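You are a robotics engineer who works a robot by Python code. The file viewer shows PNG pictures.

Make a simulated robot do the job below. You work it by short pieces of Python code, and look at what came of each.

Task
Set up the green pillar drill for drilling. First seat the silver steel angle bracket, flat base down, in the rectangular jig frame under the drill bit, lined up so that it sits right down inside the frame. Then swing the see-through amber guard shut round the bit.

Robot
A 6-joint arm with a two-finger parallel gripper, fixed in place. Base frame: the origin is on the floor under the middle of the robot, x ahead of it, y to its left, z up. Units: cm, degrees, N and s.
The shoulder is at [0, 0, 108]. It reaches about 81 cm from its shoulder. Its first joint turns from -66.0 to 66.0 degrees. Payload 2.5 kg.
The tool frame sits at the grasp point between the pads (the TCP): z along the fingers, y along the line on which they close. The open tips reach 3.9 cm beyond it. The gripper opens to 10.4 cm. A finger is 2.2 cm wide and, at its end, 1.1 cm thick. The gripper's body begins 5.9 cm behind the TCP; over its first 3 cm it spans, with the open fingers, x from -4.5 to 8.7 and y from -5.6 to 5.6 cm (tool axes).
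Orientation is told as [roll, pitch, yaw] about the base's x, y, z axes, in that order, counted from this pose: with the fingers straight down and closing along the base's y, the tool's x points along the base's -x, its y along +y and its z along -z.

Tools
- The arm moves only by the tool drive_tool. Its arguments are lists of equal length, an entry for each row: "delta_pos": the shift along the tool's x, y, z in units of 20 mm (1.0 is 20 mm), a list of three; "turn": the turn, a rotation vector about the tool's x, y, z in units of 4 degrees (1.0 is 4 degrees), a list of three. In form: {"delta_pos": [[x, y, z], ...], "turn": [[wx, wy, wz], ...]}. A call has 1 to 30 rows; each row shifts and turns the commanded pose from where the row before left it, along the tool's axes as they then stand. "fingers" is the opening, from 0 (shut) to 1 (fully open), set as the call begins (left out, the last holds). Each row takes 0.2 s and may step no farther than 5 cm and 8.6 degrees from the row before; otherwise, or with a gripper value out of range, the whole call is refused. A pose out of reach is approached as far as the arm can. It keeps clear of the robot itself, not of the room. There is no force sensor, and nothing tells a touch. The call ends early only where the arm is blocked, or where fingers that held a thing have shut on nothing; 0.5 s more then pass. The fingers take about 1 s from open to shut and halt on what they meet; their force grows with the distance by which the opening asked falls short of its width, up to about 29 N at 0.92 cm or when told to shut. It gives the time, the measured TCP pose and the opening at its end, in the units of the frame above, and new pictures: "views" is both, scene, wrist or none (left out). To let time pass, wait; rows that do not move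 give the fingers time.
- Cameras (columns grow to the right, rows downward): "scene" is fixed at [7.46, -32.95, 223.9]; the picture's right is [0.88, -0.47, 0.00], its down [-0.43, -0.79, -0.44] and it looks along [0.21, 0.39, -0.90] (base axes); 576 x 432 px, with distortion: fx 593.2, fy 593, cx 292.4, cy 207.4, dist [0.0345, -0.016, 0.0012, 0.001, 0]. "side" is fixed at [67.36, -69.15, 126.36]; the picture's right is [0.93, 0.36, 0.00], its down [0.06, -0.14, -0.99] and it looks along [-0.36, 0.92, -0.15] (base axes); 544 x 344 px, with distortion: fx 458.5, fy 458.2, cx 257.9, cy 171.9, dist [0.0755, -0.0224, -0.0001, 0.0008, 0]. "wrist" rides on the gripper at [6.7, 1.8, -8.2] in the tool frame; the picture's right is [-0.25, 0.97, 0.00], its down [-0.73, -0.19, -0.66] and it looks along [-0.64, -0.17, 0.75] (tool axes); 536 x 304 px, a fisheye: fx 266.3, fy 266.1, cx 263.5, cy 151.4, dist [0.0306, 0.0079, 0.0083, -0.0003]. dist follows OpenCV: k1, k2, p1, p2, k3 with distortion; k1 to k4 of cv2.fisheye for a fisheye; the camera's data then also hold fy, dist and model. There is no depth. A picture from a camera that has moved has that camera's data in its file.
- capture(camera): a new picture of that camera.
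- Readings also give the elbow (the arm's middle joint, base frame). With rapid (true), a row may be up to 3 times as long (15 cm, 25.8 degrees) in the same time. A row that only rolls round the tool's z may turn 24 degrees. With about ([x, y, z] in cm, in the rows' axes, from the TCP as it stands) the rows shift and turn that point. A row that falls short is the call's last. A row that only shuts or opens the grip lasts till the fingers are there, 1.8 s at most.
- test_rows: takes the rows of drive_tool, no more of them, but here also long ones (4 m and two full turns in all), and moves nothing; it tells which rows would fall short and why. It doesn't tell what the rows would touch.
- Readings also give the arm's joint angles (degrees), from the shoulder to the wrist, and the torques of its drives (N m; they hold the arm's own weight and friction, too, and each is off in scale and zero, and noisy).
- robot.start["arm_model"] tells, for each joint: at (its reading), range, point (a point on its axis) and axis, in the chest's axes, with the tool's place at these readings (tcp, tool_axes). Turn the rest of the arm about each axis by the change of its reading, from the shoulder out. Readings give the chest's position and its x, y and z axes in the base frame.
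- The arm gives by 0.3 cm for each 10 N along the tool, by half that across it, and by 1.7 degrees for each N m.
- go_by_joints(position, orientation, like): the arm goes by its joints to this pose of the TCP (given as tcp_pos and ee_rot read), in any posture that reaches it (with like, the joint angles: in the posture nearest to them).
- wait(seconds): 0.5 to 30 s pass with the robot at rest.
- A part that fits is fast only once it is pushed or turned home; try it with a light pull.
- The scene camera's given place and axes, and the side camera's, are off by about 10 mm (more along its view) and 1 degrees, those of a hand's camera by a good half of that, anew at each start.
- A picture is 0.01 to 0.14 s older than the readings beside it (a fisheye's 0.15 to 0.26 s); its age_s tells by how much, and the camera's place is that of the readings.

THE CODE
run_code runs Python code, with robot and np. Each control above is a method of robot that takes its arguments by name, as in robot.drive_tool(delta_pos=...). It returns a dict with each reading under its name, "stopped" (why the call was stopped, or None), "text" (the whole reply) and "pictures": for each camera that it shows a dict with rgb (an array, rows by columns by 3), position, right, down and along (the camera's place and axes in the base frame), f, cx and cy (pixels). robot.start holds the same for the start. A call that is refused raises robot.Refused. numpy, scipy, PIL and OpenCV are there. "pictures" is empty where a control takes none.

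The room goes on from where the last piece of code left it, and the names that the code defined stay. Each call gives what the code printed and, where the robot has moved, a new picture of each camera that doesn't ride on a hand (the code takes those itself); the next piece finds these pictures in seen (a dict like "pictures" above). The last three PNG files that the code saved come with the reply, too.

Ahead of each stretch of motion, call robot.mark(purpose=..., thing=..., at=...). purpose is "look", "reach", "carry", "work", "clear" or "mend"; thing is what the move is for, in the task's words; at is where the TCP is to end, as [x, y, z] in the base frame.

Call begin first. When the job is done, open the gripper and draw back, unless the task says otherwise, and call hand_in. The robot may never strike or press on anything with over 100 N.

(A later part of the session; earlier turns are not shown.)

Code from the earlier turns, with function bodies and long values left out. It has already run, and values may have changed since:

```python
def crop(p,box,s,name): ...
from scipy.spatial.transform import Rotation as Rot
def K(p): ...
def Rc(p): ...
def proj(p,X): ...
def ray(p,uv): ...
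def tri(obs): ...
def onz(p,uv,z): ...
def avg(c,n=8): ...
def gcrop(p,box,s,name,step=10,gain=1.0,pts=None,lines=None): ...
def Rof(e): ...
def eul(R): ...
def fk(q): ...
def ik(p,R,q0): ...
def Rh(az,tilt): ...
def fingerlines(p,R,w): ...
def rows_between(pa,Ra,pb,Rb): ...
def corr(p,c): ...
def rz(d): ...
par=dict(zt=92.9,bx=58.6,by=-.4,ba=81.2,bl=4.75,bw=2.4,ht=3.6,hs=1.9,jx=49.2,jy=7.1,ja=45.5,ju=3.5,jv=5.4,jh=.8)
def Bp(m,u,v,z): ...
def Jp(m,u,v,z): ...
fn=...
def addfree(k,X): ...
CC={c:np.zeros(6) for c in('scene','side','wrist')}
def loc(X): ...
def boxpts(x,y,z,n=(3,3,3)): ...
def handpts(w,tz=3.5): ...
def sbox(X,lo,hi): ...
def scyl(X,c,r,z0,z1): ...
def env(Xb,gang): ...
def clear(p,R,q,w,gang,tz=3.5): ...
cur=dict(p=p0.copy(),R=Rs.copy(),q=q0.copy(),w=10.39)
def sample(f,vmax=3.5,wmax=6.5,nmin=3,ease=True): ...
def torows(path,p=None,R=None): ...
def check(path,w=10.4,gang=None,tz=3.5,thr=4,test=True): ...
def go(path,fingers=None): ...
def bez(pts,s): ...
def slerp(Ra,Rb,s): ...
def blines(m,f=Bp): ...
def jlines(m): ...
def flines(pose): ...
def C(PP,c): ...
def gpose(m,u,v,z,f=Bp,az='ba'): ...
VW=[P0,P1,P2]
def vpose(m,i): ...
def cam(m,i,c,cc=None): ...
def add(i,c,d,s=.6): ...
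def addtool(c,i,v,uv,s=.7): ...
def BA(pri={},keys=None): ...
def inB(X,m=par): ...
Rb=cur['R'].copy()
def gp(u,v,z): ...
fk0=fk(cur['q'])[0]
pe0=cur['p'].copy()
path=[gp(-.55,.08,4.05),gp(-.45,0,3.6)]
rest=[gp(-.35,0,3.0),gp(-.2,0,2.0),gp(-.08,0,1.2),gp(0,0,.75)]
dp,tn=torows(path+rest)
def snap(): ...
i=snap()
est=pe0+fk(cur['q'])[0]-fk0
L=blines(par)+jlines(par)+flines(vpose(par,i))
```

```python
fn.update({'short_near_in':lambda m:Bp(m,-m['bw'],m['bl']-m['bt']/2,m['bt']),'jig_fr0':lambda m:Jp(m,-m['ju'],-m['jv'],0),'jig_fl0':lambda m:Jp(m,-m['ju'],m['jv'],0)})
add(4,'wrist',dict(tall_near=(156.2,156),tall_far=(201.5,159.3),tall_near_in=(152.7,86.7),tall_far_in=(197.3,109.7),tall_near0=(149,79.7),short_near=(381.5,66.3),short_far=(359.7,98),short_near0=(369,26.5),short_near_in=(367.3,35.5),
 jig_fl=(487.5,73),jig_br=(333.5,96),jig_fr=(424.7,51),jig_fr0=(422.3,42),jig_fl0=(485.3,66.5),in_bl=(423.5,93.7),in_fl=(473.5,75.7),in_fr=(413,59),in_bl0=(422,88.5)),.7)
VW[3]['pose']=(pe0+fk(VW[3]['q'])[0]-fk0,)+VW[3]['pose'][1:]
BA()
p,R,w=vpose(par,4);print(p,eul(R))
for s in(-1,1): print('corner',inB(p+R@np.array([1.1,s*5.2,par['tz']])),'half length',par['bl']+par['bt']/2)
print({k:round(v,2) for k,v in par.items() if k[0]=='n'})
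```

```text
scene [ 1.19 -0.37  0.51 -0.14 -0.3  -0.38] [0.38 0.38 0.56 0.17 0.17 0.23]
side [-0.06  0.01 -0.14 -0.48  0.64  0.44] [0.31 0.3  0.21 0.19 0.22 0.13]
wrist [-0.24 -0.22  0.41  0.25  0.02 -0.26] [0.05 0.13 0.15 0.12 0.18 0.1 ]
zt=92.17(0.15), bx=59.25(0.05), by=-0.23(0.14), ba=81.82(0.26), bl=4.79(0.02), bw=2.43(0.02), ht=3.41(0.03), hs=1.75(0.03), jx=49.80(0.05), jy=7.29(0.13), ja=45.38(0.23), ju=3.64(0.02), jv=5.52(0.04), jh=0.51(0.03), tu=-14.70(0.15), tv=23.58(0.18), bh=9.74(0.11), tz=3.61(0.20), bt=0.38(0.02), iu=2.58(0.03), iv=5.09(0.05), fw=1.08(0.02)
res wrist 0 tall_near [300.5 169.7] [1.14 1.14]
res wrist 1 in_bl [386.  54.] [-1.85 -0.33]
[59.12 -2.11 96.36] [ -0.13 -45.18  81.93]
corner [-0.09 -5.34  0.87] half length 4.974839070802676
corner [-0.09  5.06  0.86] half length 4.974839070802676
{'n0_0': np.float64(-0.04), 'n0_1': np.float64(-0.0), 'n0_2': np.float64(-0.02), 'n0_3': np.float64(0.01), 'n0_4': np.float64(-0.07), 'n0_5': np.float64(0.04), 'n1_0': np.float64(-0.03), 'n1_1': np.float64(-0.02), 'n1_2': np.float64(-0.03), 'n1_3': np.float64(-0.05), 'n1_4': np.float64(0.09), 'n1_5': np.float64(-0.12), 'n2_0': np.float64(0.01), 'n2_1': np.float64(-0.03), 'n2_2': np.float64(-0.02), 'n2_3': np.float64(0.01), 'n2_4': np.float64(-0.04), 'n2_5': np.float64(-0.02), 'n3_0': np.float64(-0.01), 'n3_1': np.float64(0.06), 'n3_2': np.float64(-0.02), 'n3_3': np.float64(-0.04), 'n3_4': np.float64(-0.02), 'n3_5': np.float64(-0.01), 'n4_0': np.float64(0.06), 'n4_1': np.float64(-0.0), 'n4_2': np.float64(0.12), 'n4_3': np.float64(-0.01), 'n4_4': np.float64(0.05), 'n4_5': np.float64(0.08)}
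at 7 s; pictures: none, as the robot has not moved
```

```python
go([(cur['p'],cur['R'])],0.0)
def snap2():
    i=snap();VW[i]['pose']=((pe0+fk(cur['q'])[0]-fk0+cur['pm'])/2,cur['Rm'],cur['w']);return i
i=snap2()
L=blines(par)+jlines(par)+flines(vpose(par,i))
gcrop(cam(par,i,'wrist'),(110,0,536,240),3,'a.png',gain=1.6,lines=L,step=20)
```

```text
clock: 8.1
tcp_pos: [59.19, -2.05, 96.23]
ee_rot: [-0.2, -45.2, 81.9]
width: 9.99
joint angles: [16.4, 74.3, 0.0, 28.7, 11.9, 104.6, -138.0]
joint torques: [0.34, -14.97, 0.2, -4.68, 0.84, 0.62, 0.0]
elbow: [30.99, -9.05, 114.05]
joints allow a turn about the tool's z of: [310.0, -30.0]
chest position: [0.04, 0.03, 108.04]
chest axes: [[1.0, 0.0, 0.0], [0.0, 1.0, 0.0], [0.0, 0.0, 1.0]]
stopped None err [ 0.17 -0.09 -0.08] [-0.    0.04 -0.01]
at 8 s; pictures: scene, side, a.png
```

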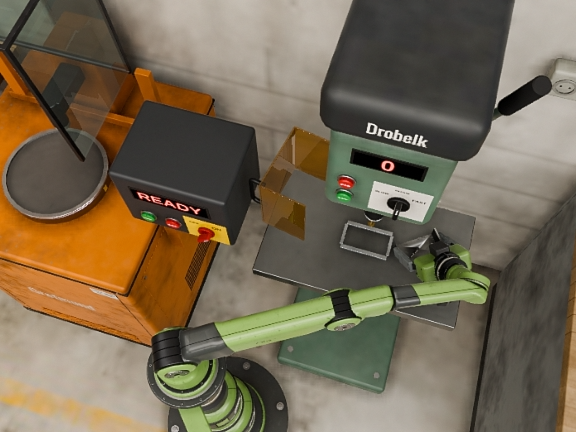

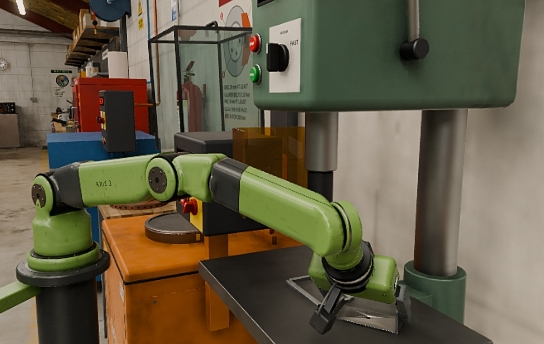

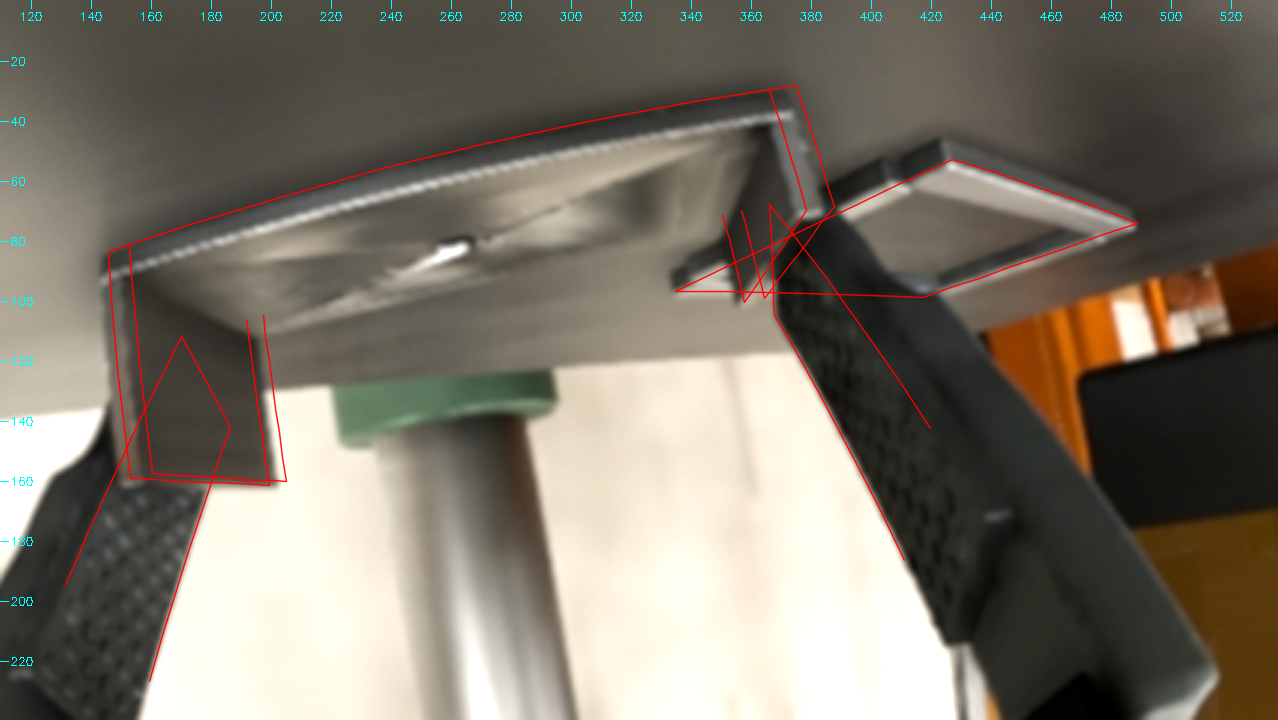

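```python
_hp=handpts
def handpts(w,tz=3.6):
    d=_hp(w,tz);d['bump']=boxpts((-4.6,-2.4),(-2,2),(-13.5,-8.4),(3,5,5));return d
cur['p'],cur['R'],_=vpose(par,5)
pa,Ra=cur['p'].copy(),cur['R'].copy()
off=inB(pa);off[1]=0;print(off)
Rj=rz(par['ja']-par['ba'])@Ra;pj=Jp(par,*off)
pb=pj+[0,0,1.1]
def sm(x): x=np.clip(x,0,1);return x*x*(3-2*x)
def f(s):
    t=sm((s-.06)/.94)
    p=bez([pa,(pa+pj)/2+[-1,-1,0],pj],t)+np.array([0,0,1.9*np.sin(min(s/.3,1)*np.pi/2)-.8*sm((s-.7)/.3)])
    return p,slerp(Ra,Rj,t)
path=sample(f,vmax=1.8,wmax=5)
check(path,w=10,tz=3.6,thr=5)
print([np.round(loc(p+R@Ra.T@(Bp(par,2.43,5,0)-pa))-[0,0,par['zt']],1) for p,R in path])
```

```text
[-1.85  0.    4.09]
0 [59.14 -2.08 96.8 ] [  16   73    0   29   12  105 -138] 0.0 {'table': (1.3, 'f+')}
1 [58.68 -1.86 97.72] [  16   69    0   37   14  100 -137] 0.0 {'table': (2.2, 'f+')}
2 [57.3  -1.13 98.15] [  16   61    0   53   21   89 -136] 0.0 {'table': (2.7, 'f-')}
3 [55.88 -0.31 98.16] [  16   55    0   66   28   79 -134] 0.0 {'table': (2.7, 'f-'), 'spindle': (4.8, 'f+')}
4 [54.5   0.59 98.16] [  15   51    0   76   35   71 -134] 0.0 {'table': (2.7, 'f-'), 'spindle': (3.9, 'f+')}
5 [53.17  1.55 98.16] [  14   47    0   85   42   63 -133] 0.0 {'table': (2.7, 'f-'), 'spindle': (3.4, 'f+')}
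6 [51.89  2.59 98.16] [  13   43    0   93   49   56 -133] 0.0 {'table': (2.7, 'f-'), 'spindle': (2.9, 'f+')}
7 [50.67  3.69 98.16] [  11   40    0  100   57   50 -134] 0.0 {'table': (2.7, 'f-'), 'spindle': (3.0, 'bump')}
8 [49.52  4.83 97.95] [   9   37    0  106   67   44 -136] 0.0 {'table': (2.4, 'f+'), 'spindle': (2.6, 'bump')}
9 [48.82  5.6  97.6 ] [   8   36    0  110   75   41 -139] 0.0 {'table': (2.1, 'f+'), 'spindle': (2.5, 'bump')}
10 [48.5   5.97 97.36] [   7   36    0  112   78   39 -141] 0.0 {'table': (1.9, 'f-'), 'spindle': (2.4, 'bump'), 'guard': (4.6, 'body')}
every row is in reach
[array([ 0.3, -6.5,  0.5]), array([ 0.3, -6.1,  1.5]), array([ 0.3, -4.6,  1.9]), array([ 0.4, -3.1,  1.9]), array([ 0.6, -1.7,  1.9]), array([ 0.8, -0.2,  1.9]), array([1.1, 1.2, 1.9]), array([1.5, 2.6, 1.9]), array([2. , 3.9, 1.7]), array([2.3, 4.8, 1.3]), array([2.4, 5.2, 1.1])]
at 8 s; pictures: scene, side
```

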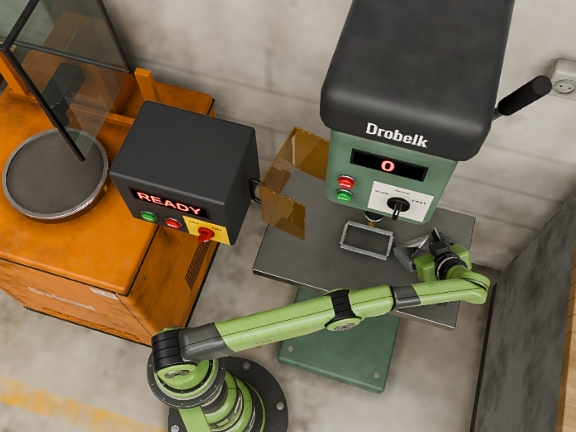

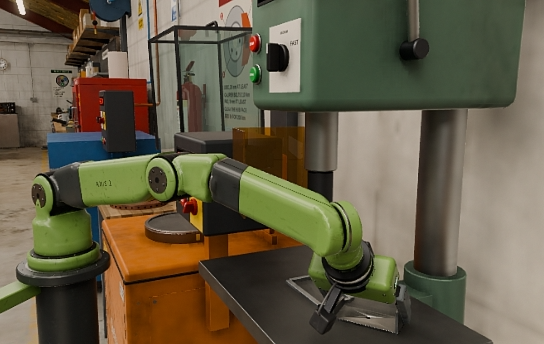

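```python
path=sample(f,vmax=1.4,wmax=5)
robot.mark(purpose='carry',thing='silver steel angle bracket',at=pj.tolist())
go(path)
i=snap2();print(i,VW[i]['pose'][0])
def Hp(m,u,v,z,i=i):
    p,R,_=vpose(m,i);return p+R@Ra.T@(Bp(m,u,v,z)-Bp(m,*off))
L=blines(par,Hp)+jlines(par)
gcrop(cam(par,i,'wrist'),(100,0,460,200),4,'a.png',gain=1.6,lines=L,step=20)
gcrop(cam(par,i,'side'),(240,190,400,330),6,'b.png',gain=1.8,lines=L)
```

```text
clock: 11.1
tcp_pos: [48.57, 6.01, 97.47]
ee_rot: [-0.2, -45.0, 45.4]
width: 9.99
joint angles: [6.6, 35.6, 0.0, 111.4, 78.2, 39.2, -140.0]
joint torques: [0.02, -10.72, 0.13, -4.43, 0.42, 0.83, 0.02]
elbow: [21.51, -2.38, 133.23]
joints allow a turn about the tool's z of: [310.0, -30.0]
chest position: [0.04, 0.03, 108.04]
chest axes: [[1.0, 0.0, 0.0], [0.0, 1.0, 0.0], [0.0, 0.0, 1.0]]
stopped None err [0.07 0.04 0.11] [-0.14  0.14 -0.07]
6 [48.55  6.03 97.45]
at 11 s; pictures: scene, side, a.png, b.png
```

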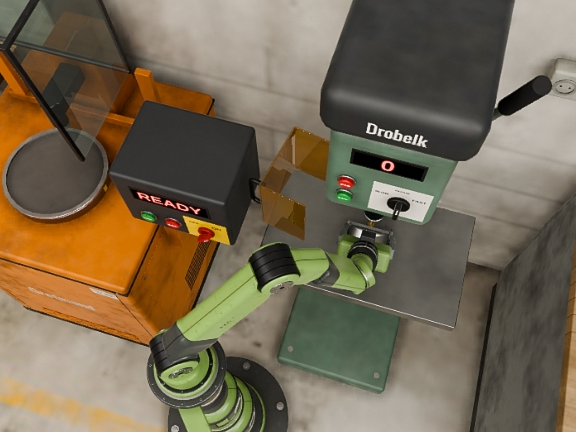

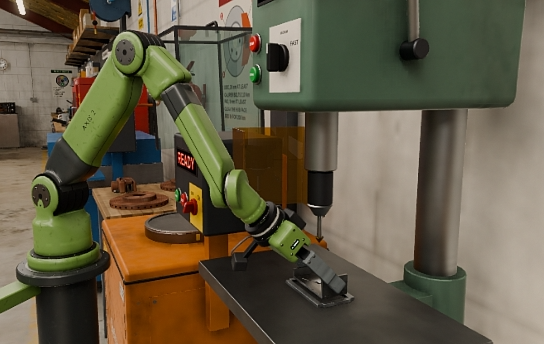

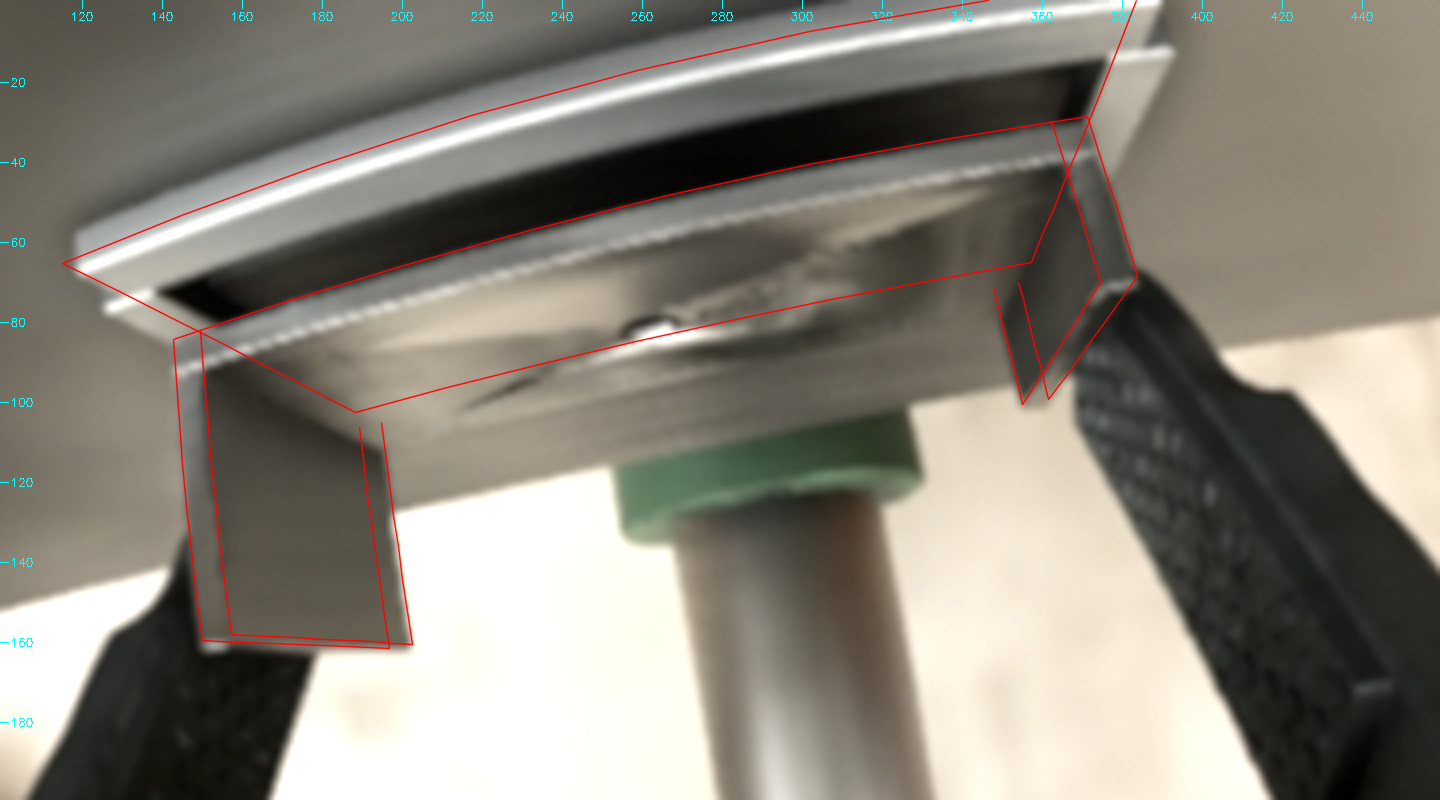

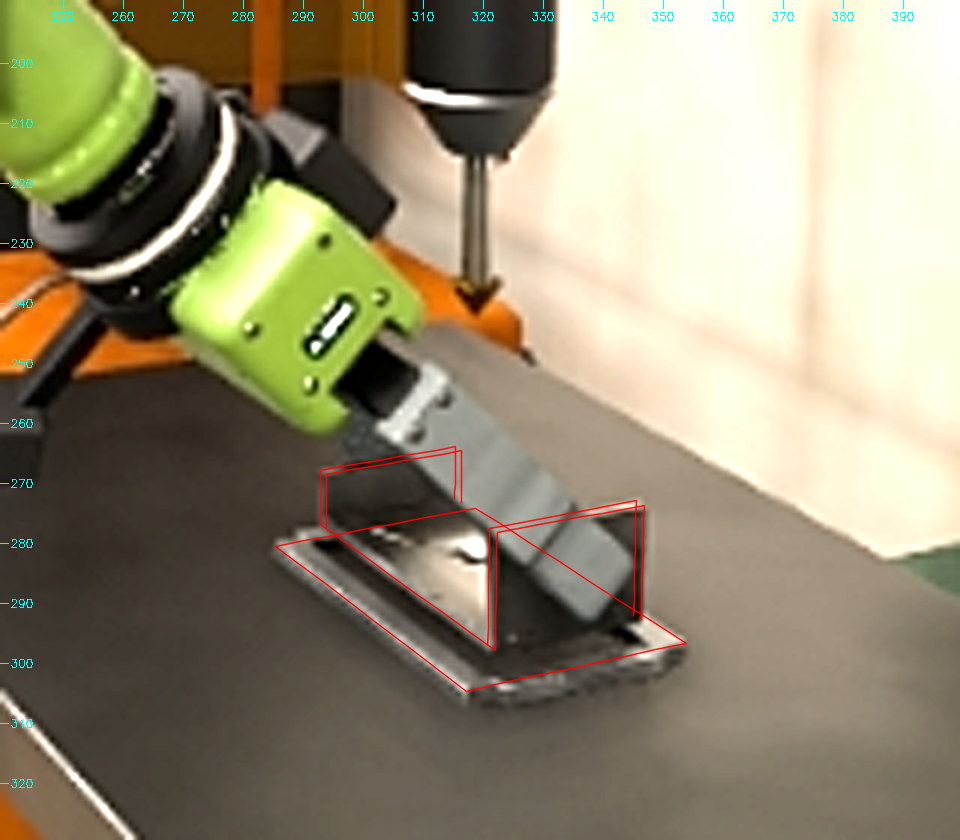

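```python
gcrop(cam(par,6,'wrist'),(108,45,218,170),8,'a.png',gain=1.5)
gcrop(cam(par,6,'wrist'),(320,0,420,110),9,'b.png',gain=1.5)
gcrop(cam(par,6,'side'),(278,255,362,315),14,'c.png',gain=2.4)
```

```text
at 11 s; pictures: a.png, b.png, c.png
```

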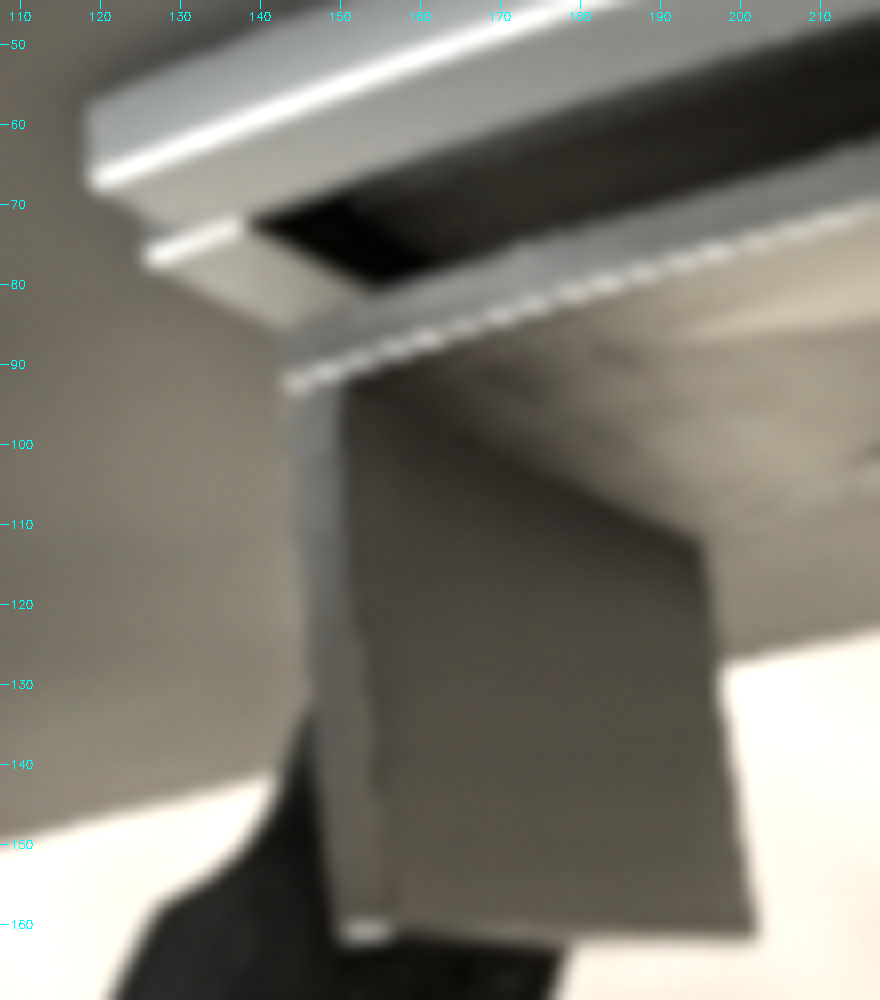

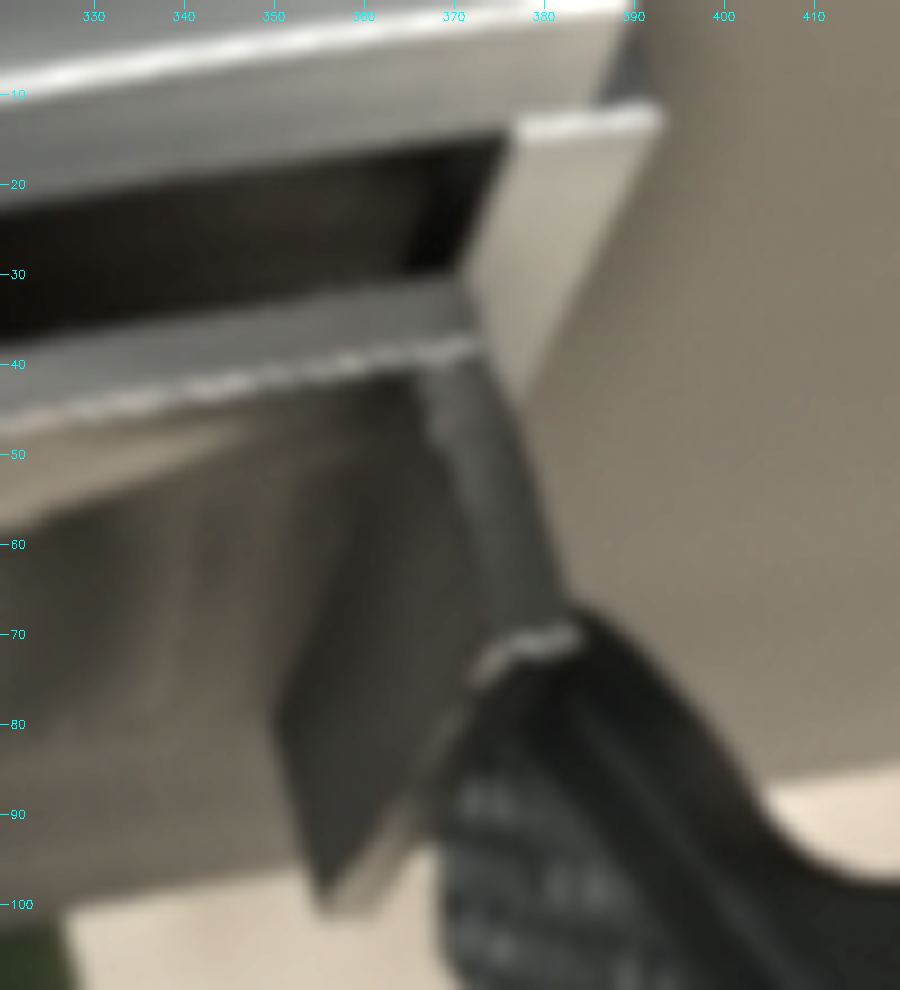

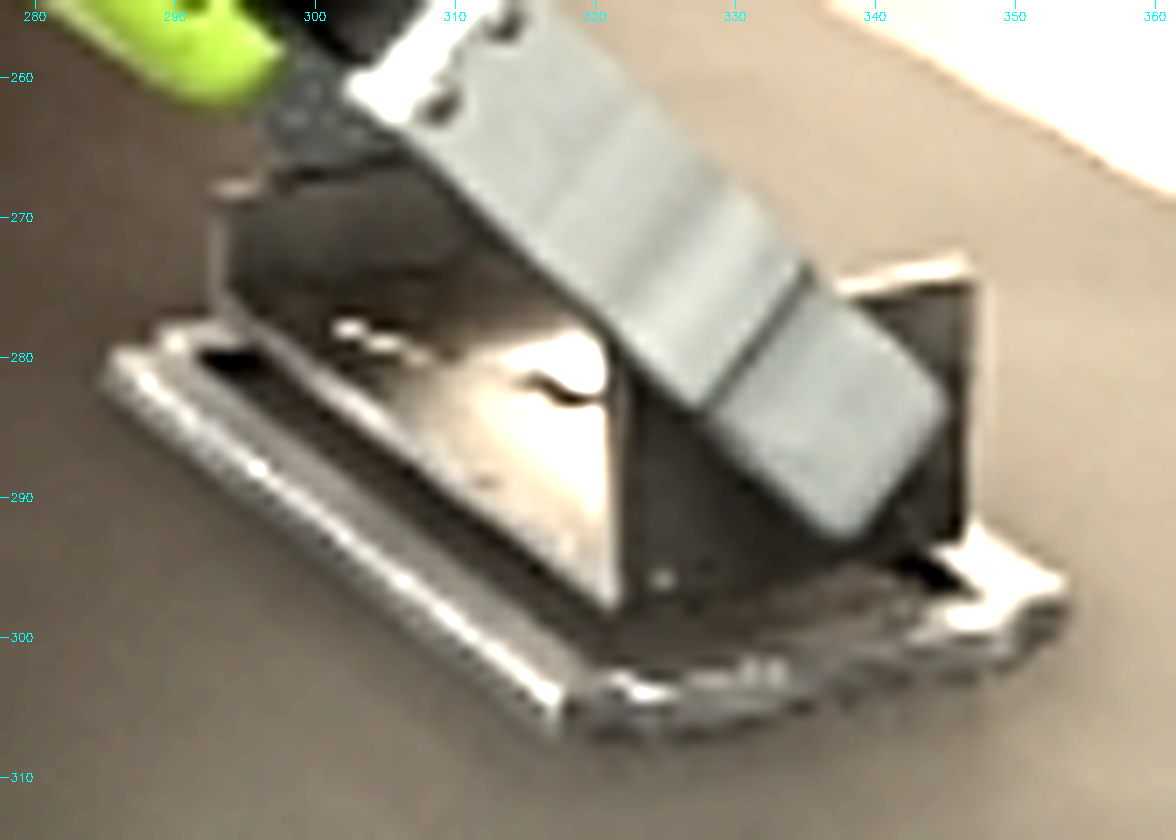

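```python
def mkheld(tag,z0):
    for k,v in zip('uvzabc',(0,0,z0,0,0,0)): par[tag+k]=v
    def H(m,u,v,z):
        X=Rot.from_euler('xyz',[m[tag+'a'],m[tag+'b'],m[tag+'c']],degrees=True).apply([u,v,z])+[m[tag+'u'],m[tag+'v'],m[tag+'z']]
        return Jp(m,*X)
    fn.update({tag+'tn':lambda m:H(m,-m['bw'],-m['bl'],m['ht']),tag+'tf':lambda m:H(m,m['bw'],-m['bl'],m['ht']),
    tag+'sn':lambda m:H(m,-m['bw'],m['bl'],m['hs']),tag+'sf':lambda m:H(m,m['bw'],m['bl'],m['hs']),
    tag+'tni':lambda m:H(m,-m['bw'],-m['bl']+m['bt']/2,m['bt']),tag+'tfi':lambda m:H(m,m['bw'],-m['bl']+m['bt']/2,m['bt']),
    tag+'sni':lambda m:H(m,-m['bw'],m['bl']-m['bt']/2,m['bt']),tag+'sfi':lambda m:H(m,m['bw'],m['bl']-m['bt']/2,m['bt']),
    tag+'tn0':lambda m:H(m,-m['bw'],-m['bl']-m['bt']/2,0),tag+'sn0':lambda m:H(m,-m['bw'],m['bl']+m['bt']/2,0),tag+'tf0':lambda m:H(m,m['bw'],-m['bl']-m['bt']/2,0)})
    return H
H6=mkheld('H',1.1)
add(6,'wrist',dict(Htn=(153.2,161.5),Htf=(199.8,162.3),Htni=(150,91),Htfi=(195.3,112.5),Htn0=(142.3,85.5),Hsn=(379.8,71.3),Hsf=(358.2,101.5),Hsni=(365.3,39.3),Hsfi=(350,79),Hsn0=(370.5,29.7),
 jig_fr=(118.3,67.8),jig_fr0=(118,57.3),in_fr=(138,72),in_fl=(376.5,13.7),jig_fl=(390,-.5)),.6)
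add(6,'side',dict(Htf=(346.7,273.5),Hsn=(293,267.8),Htn0=(321.8,298.7),Htf0=(346.8,293.3),Hsn0=(292.7,277.7),in_br=(346.8,296.7),in_fl=(291.2,279.7)),.5)
BA()
p,R,w=vpose(par,6);print(p,eul(R),[round(par[f'n6_{j}'],2) for j in range(6)])
IL=[[Jp(par,a*par['iu'],b*par['iv'],par['jh']) for a,b in((1,1),(1,-1),(-1,-1),(-1,1),(1,1))]]
L=blines(par,H6)+jlines(par)+IL
gcrop(cam(par,6,'wrist'),(100,0,420,180),4,'a.png',gain=1.6,lines=L,step=20)
gcrop(cam(par,6,'side'),(278,255,362,315),12,'c.png',gain=2.2,lines=L)
```

```text
scene [ 1.14 -0.25  0.44 -0.07 -0.3  -0.39] [0.38 0.37 0.55 0.16 0.16 0.21]
side [-0.03  0.05 -0.09 -0.47  0.61  0.38] [0.28 0.27 0.21 0.17 0.2  0.13]
wrist [-0.26 -0.28  0.44  0.17  0.11 -0.24] [0.04 0.11 0.12 0.11 0.15 0.09]
zt=92.15(0.11), bx=59.27(0.05), by=-0.16(0.10), ba=81.85(0.24), bl=4.79(0.02), bw=2.45(0.02), ht=3.42(0.02), hs=1.76(0.02), jx=49.79(0.05), jy=7.37(0.09), ja=45.29(0.20), ju=3.63(0.02), jv=5.53(0.03), jh=0.52(0.02), tu=-14.71(0.15), tv=23.60(0.18), bh=9.73(0.11), tz=3.67(0.16), bt=0.37(0.01), iu=2.61(0.02), iv=5.18(0.03), fw=1.08(0.02), Hu=0.00(0.04), Hv=-0.14(0.02), Hz=1.14(0.03), Ha=-0.07(0.19), Hb=-0.05(0.29), Hc=0.18(0.32)
res wrist 0 tall_near [300.5 169.7] [1.02 1.18]
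res wrist 1 in_bl [386.  54.] [-1.75 -0.15]
[48.56  5.96 97.34] [ -0.28 -45.01  45.49] [np.float64(0.01), np.float64(-0.07), np.float64(-0.12), np.float64(-0.03), np.float64(-0.05), np.float64(0.03)]
at 11 s; pictures: a.png, c.png
```

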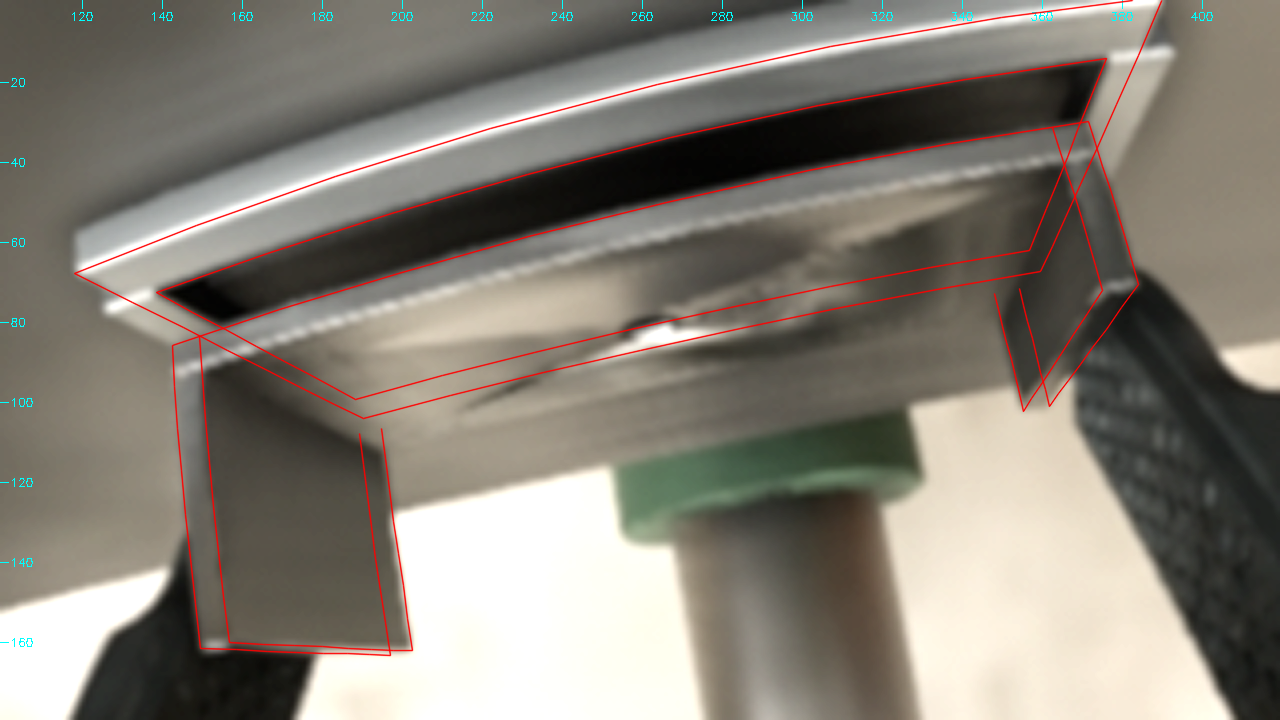

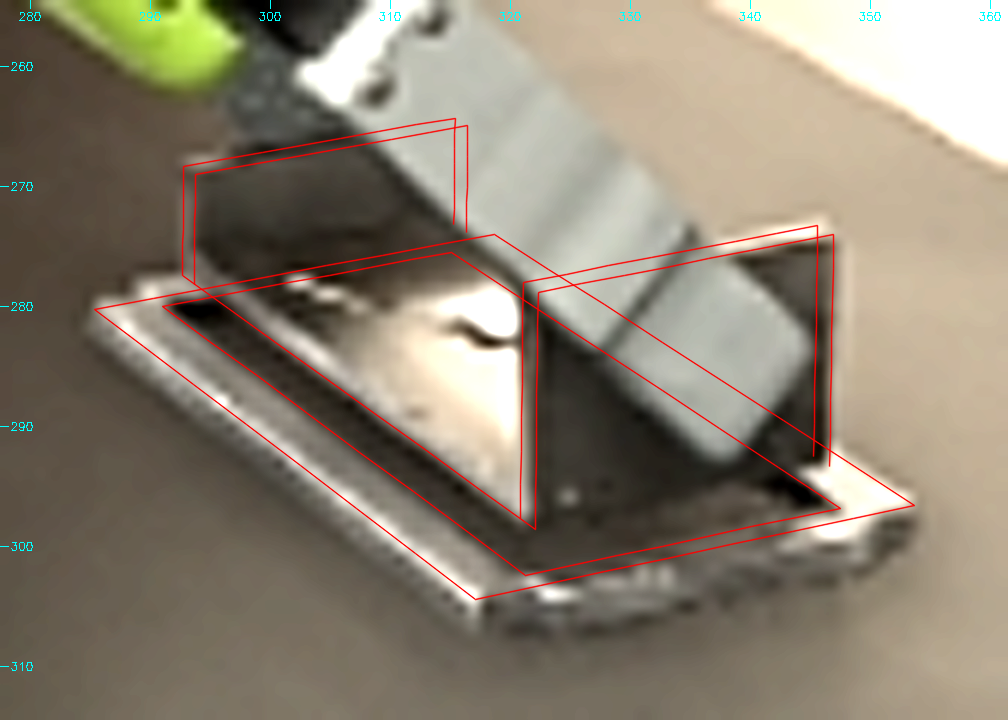

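```python
pc,Rcur=cur['p'].copy(),cur['R'].copy();RJ=rz(par['ja'])
path=[(pc+RJ@np.array(d),Rcur) for d in [(0,.11,-.2),(0,.14,-.55),(0,.14,-.92),(0,.14,-1.18)]]
robot.mark(purpose='carry',thing='silver steel angle bracket',at=path[-1][0].tolist())
go(path)
i=snap2()
H7=mkheld('K',0)
L=blines(par,H7)+jlines(par)+IL
gcrop(cam(par,i,'wrist'),(100,0,420,180),4,'a.png',gain=1.6,step=20)
gcrop(cam(par,i,'side'),(278,255,362,315),12,'c.png',gain=2.2,lines=L)
```

```text
clock: 12.2
tcp_pos: [48.51, 6.05, 96.19]
ee_rot: [-0.3, -45.2, 45.5]
width: 9.99
joint angles: [6.7, 37.1, 0.0, 111.8, 80.9, 39.3, -143.6]
joint torques: [0.51, -11.09, 0.09, -3.56, 0.49, 0.78, 0.0]
elbow: [21.8, -2.57, 132.58]
joints allow a turn about the tool's z of: [310.0, -30.0]
chest position: [0.04, 0.03, 108.04]
chest axes: [[1.0, 0.0, 0.0], [0.0, 1.0, 0.0], [0.0, 0.0, 1.0]]
stopped None err [ 0.11 -0.02  0.01] [-0.05 -0.05 -0.04]
at 12 s; pictures: scene, side, a.png, c.png
```

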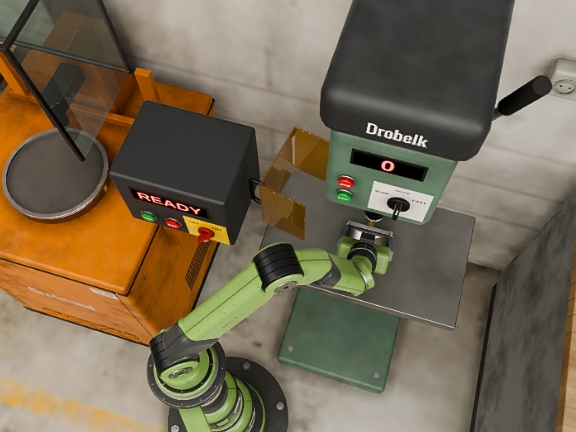

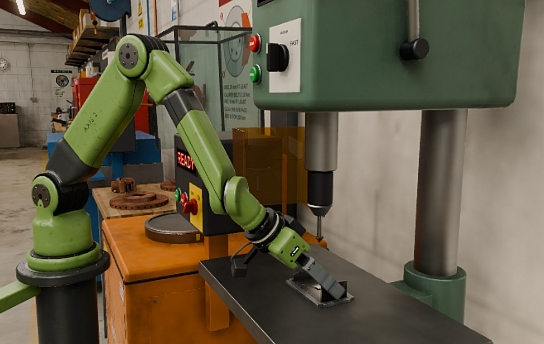

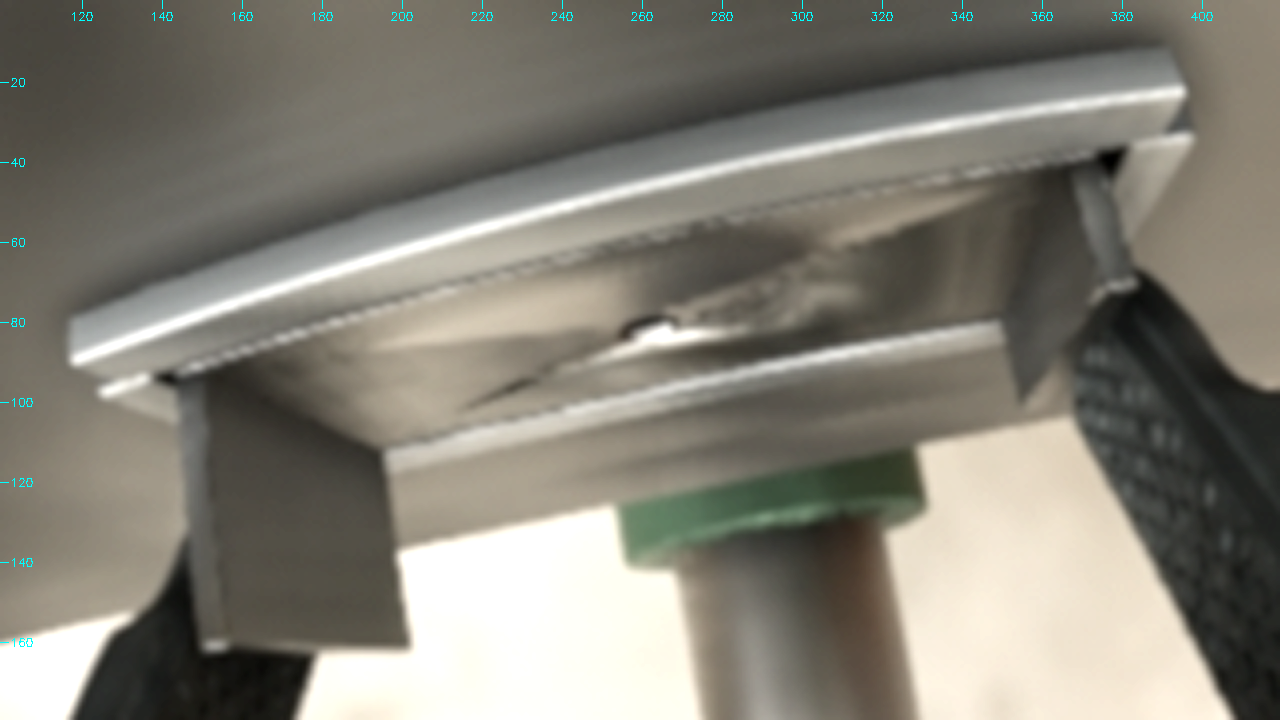

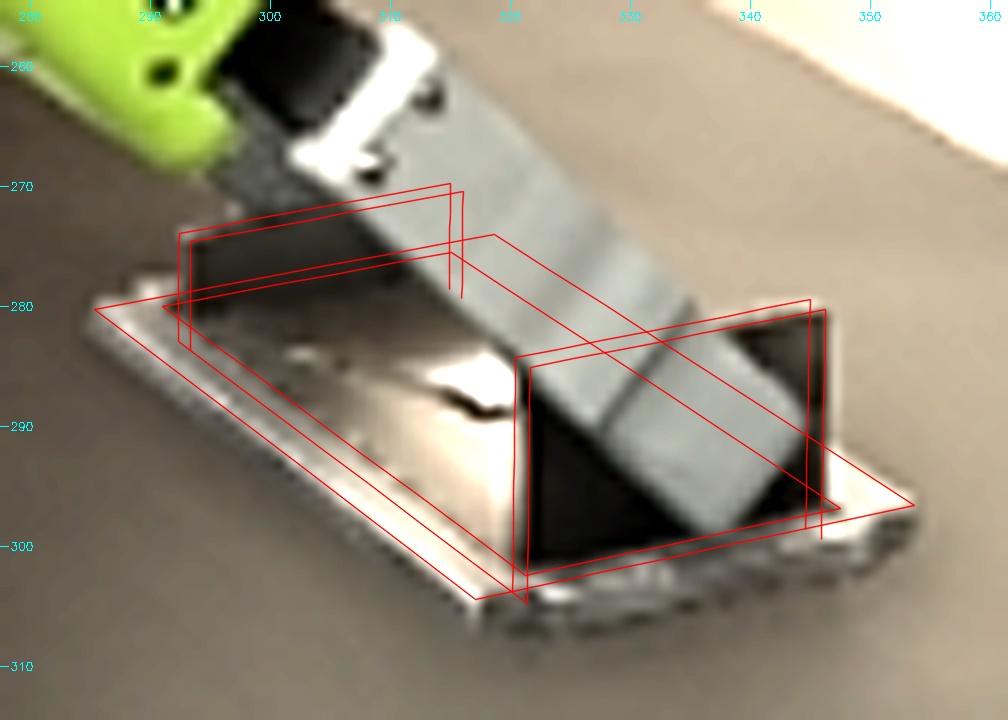

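```python
gcrop(cam(par,7,'wrist'),(250,60,536,304),4,'a.png',gain=1.6,step=20)
gcrop(cam(par,2,'wrist'),(380,60,536,304),4,'b.png',gain=2.0,step=20)
gcrop(cam(par,7,'scene'),(238,165,290,228),16,'c.png',gain=2.5,step=5)
for k in('g_top_free','g_top_h','g_bot_h','g_edge_top','g_edge_bot'): print(k,fn[k](par),loc(fn[k](par)))
Sc,Dc=cam(par,0,'scene'),cam(par,0,'side')
for k,o in {'box_fr_top':[(Sc,(224.5,202.5)),(Dc,(205,140))],'box_br_top':[(Sc,(254.5,126.5)),(Dc,(282,136.5))],'box_fl_top':[(Sc,(107.5,171.5)),(Dc,(173.5,133))]}.items():
    X,e=tri(o);print(k,X,e,loc(X))
```

```text
g_top_free [ 28.43  18.88 120.08] [ -6.85  23.28 120.08]
g_top_h [ 40.97  27.73 120.14] [  8.27  20.59 120.14]
g_bot_h [ 41.08  27.71 103.08] [  8.33  20.49 103.08]
g_edge_top [ 34.6   10.39 120.01] [ -8.55  12.92 120.01]
g_edge_bot [ 34.38  10.55 103.09] [ -8.58  13.19 103.09]
box_fr_top [ 21.25  20.04 117.22] [array([ 0.4, -0.6]), array([-0.6,  0.2])] [-11.08  29.19 117.22]
box_br_top [ 34.58  33.45 117.24] [array([ 0.4, -0.5]), array([-0.5,  0.2])] [  7.83  29.16 117.24]
box_fl_top [  2.96  37.73 117.07] [array([ 0. , -0.1]), array([-0.,  0.])] [-11.38  54.64 117.07]
at 12 s; pictures: a.png, b.png, c.png
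```

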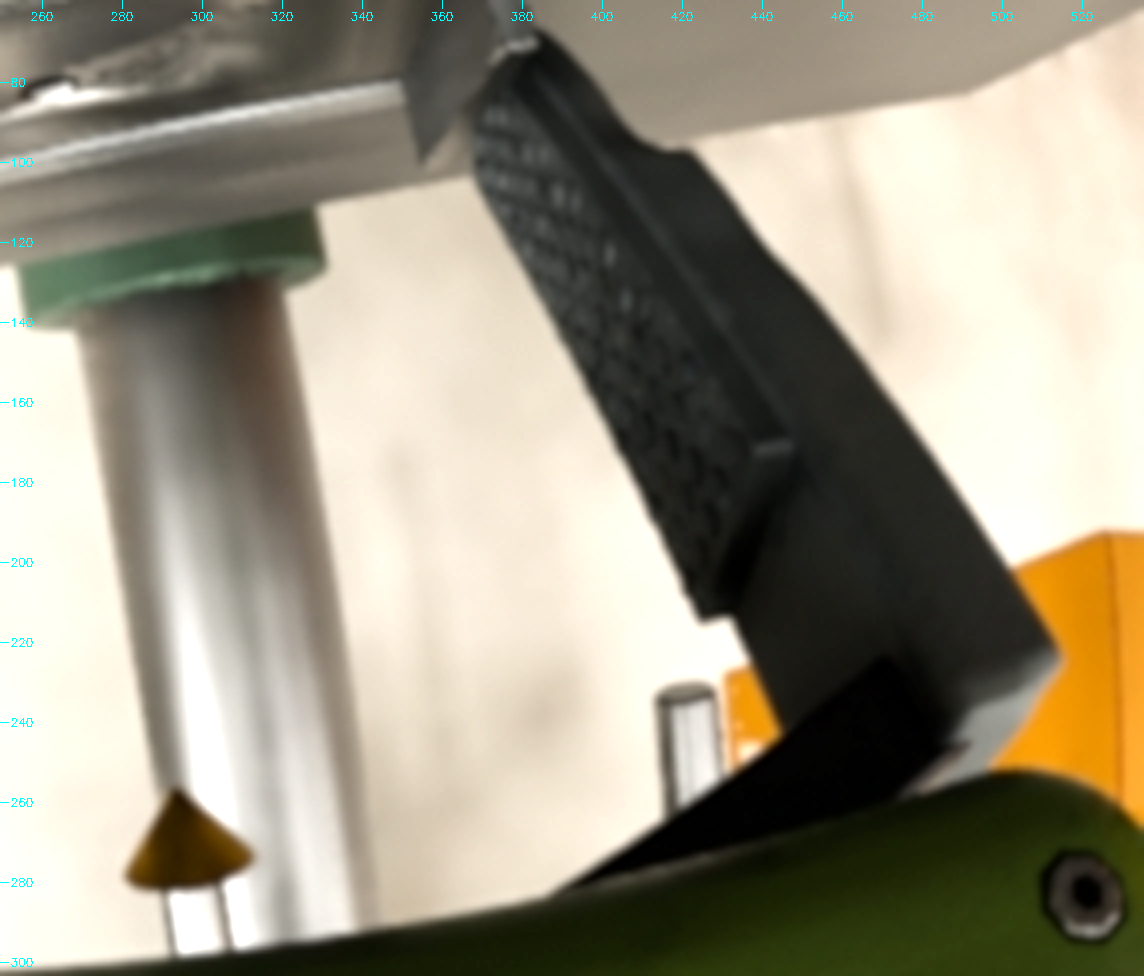

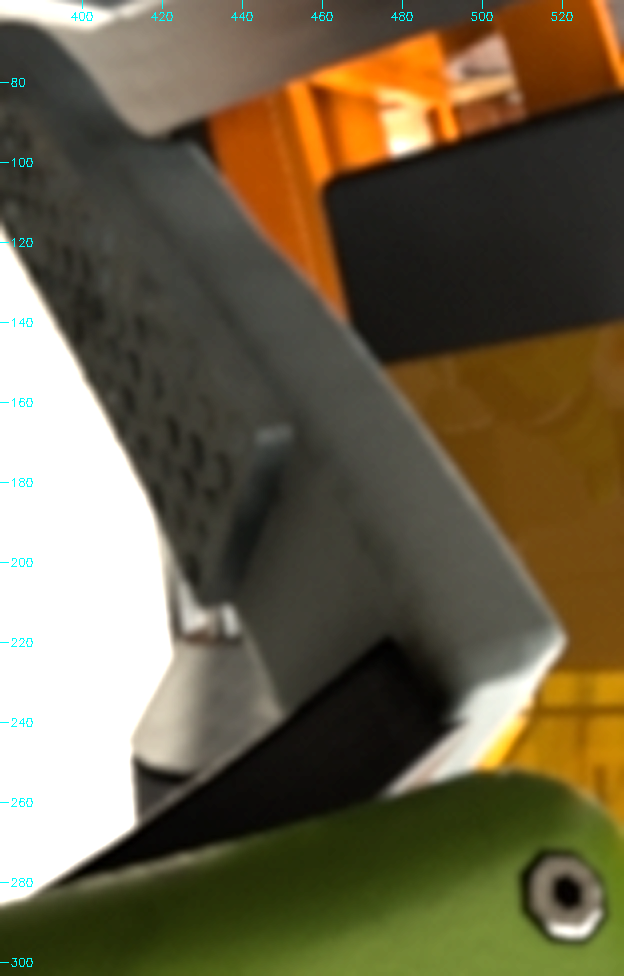

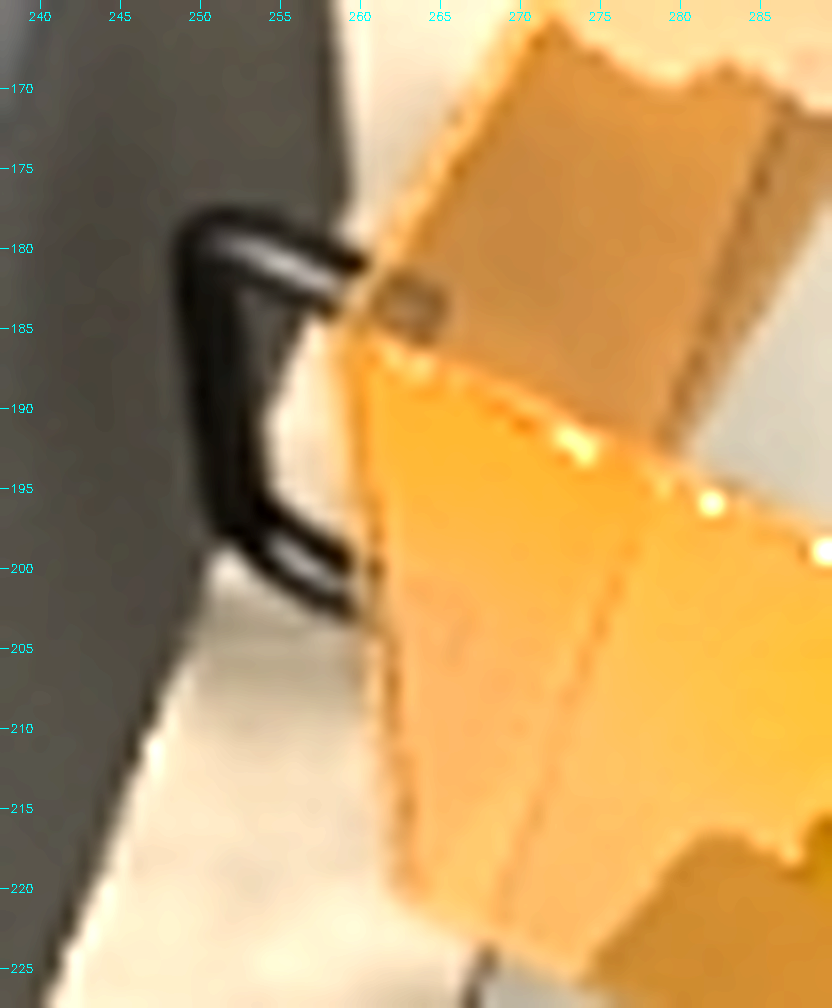

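```python
W7=cam(par,7,'wrist');S7=cam(par,7,'scene');D7=cam(par,7,'side')
def unloc(X): return rz(par['ja'])@np.array(X,float)+[par['jx'],par['jy'],0]
def onplane(p,uv,X0,n):
    d=ray(p,uv);return p['position']+d*((X0-p['position'])@n)/(d@n)
print('corner check',proj(W7,fn['g_bot_h'](par)))
Ch,e=tri([(S7,(294.5,167)),(Dc,(301,203)),(W7,(526.5,192))]);print(loc(Ch),e)
for nme,o in {'edge_top':[(S7,(305.5,205.3)),(Dc,(244.5,131.5))],'edge_bot':[(S7,(304,240)),(Dc,(244.5,219))],'free_bot':[(S7,(262.3,220.7)),(Dc,(233.3,206.5))]}.items():
    X,e=tri(o);print(nme,loc(X),e)
Cf=fn['g_top_free'](par);Ct=fn['g_top_h'](par)
t=Cf-Ct;t[2]=0;print('front width',np.linalg.norm(t));t/=np.linalg.norm(t);n=np.array([t[1],-t[0],0]);print(t,n,'open angle',270-(np.degrees(np.arctan2(t[1],t[0]))%360-par['ja']))
print('rod',loc(onplane(W7,(421,233),Ch+.15*t,t)),'panel end',loc(onplane(W7,(430.5,227.5),Ch+.15*t,t)),'by z',loc(onz(W7,(430.5,227.5),Ch[2])))
print('side panel pt',loc(onz(S7,(329,140.7),120.1)),loc(onz(S7,(325,180.5),103.1)))
A=onplane(S7,(263.2,183.8),Cf,n);print('standoff foot',A,loc(A),(A-Cf)@t)
B=onplane(S7,(250.3,179),A,t);print('top',B,loc(B),(B-A)@n)
B2=onplane(S7,(252.4,197),A,t);print('bot',B2,loc(B2),(B2-A)@n)
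print(onz(S7,(250.3,178.6),A[2]),[onz(S7,(252.4,197),z) for z in(106,107,108)])
print('bit tip',loc(tri([(W7,(293.5,256)),(Dc,(319.3,242))])[0]))
gcrop(cam(par,0,'wrist'),(420,0,536,70),10,'a.png',gain=3)
gcrop(cam(par,0,'side'),(225,120,345,225),9,'b.png',gain=3.5)
gcrop(cam(par,1,'wrist'),(370,100,536,304),5,'c.png',gain=2)
```

```text
corner check [[526.08 192.42]]
[  8.33  20.51 103.06] [array([-0.3,  0.2]), array([ 0.2, -0.1]), array([-0.3,  0.2])]
edge_top [ -8.42  13.16 120.03] [array([ 0.2, -0.2]), array([-0.3,  0.1])]
edge_bot [ -8.62  13.12 103.11] [array([ 0.2, -0.2]), array([-0.3,  0.1])]
free_bot [ -6.89  23.34 103.2 ] [array([ 0.1, -0.2]), array([-0.2,  0.1])]
front width 15.356633098617758
[-0.82 -0.58  0.  ] [-0.58  0.82  0.  ] open angle 100.07184412061429
rod [  6.04   8.46 103.1 ] panel end [  6.19   9.3  102.92] by z [  6.63   9.49 103.06]
side panel pt [  7.05  12.7  120.1 ] [  7.    12.69 103.1 ]
standoff foot [ 29.76  19.82 117.81] [ -5.24  22.99 117.81] -1.6350202173215018
top [ 28.03  22.28 117.35] [ -4.72  25.95 117.35] 3.007512265193557
bot [ 27.97  22.36 109.15] [ -4.7   26.04 109.15] 3.1020217219290283
[ 27.99  22.12 117.81] [array([ 28.51,  23.88, 106.  ]), array([ 28.34,  23.4 , 107.  ]), array([ 28.17,  22.91, 108.  ])]
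bit tip [  0.19  -0.   101.08]
at 12 s; pictures: a.png, b.png, c.png
```

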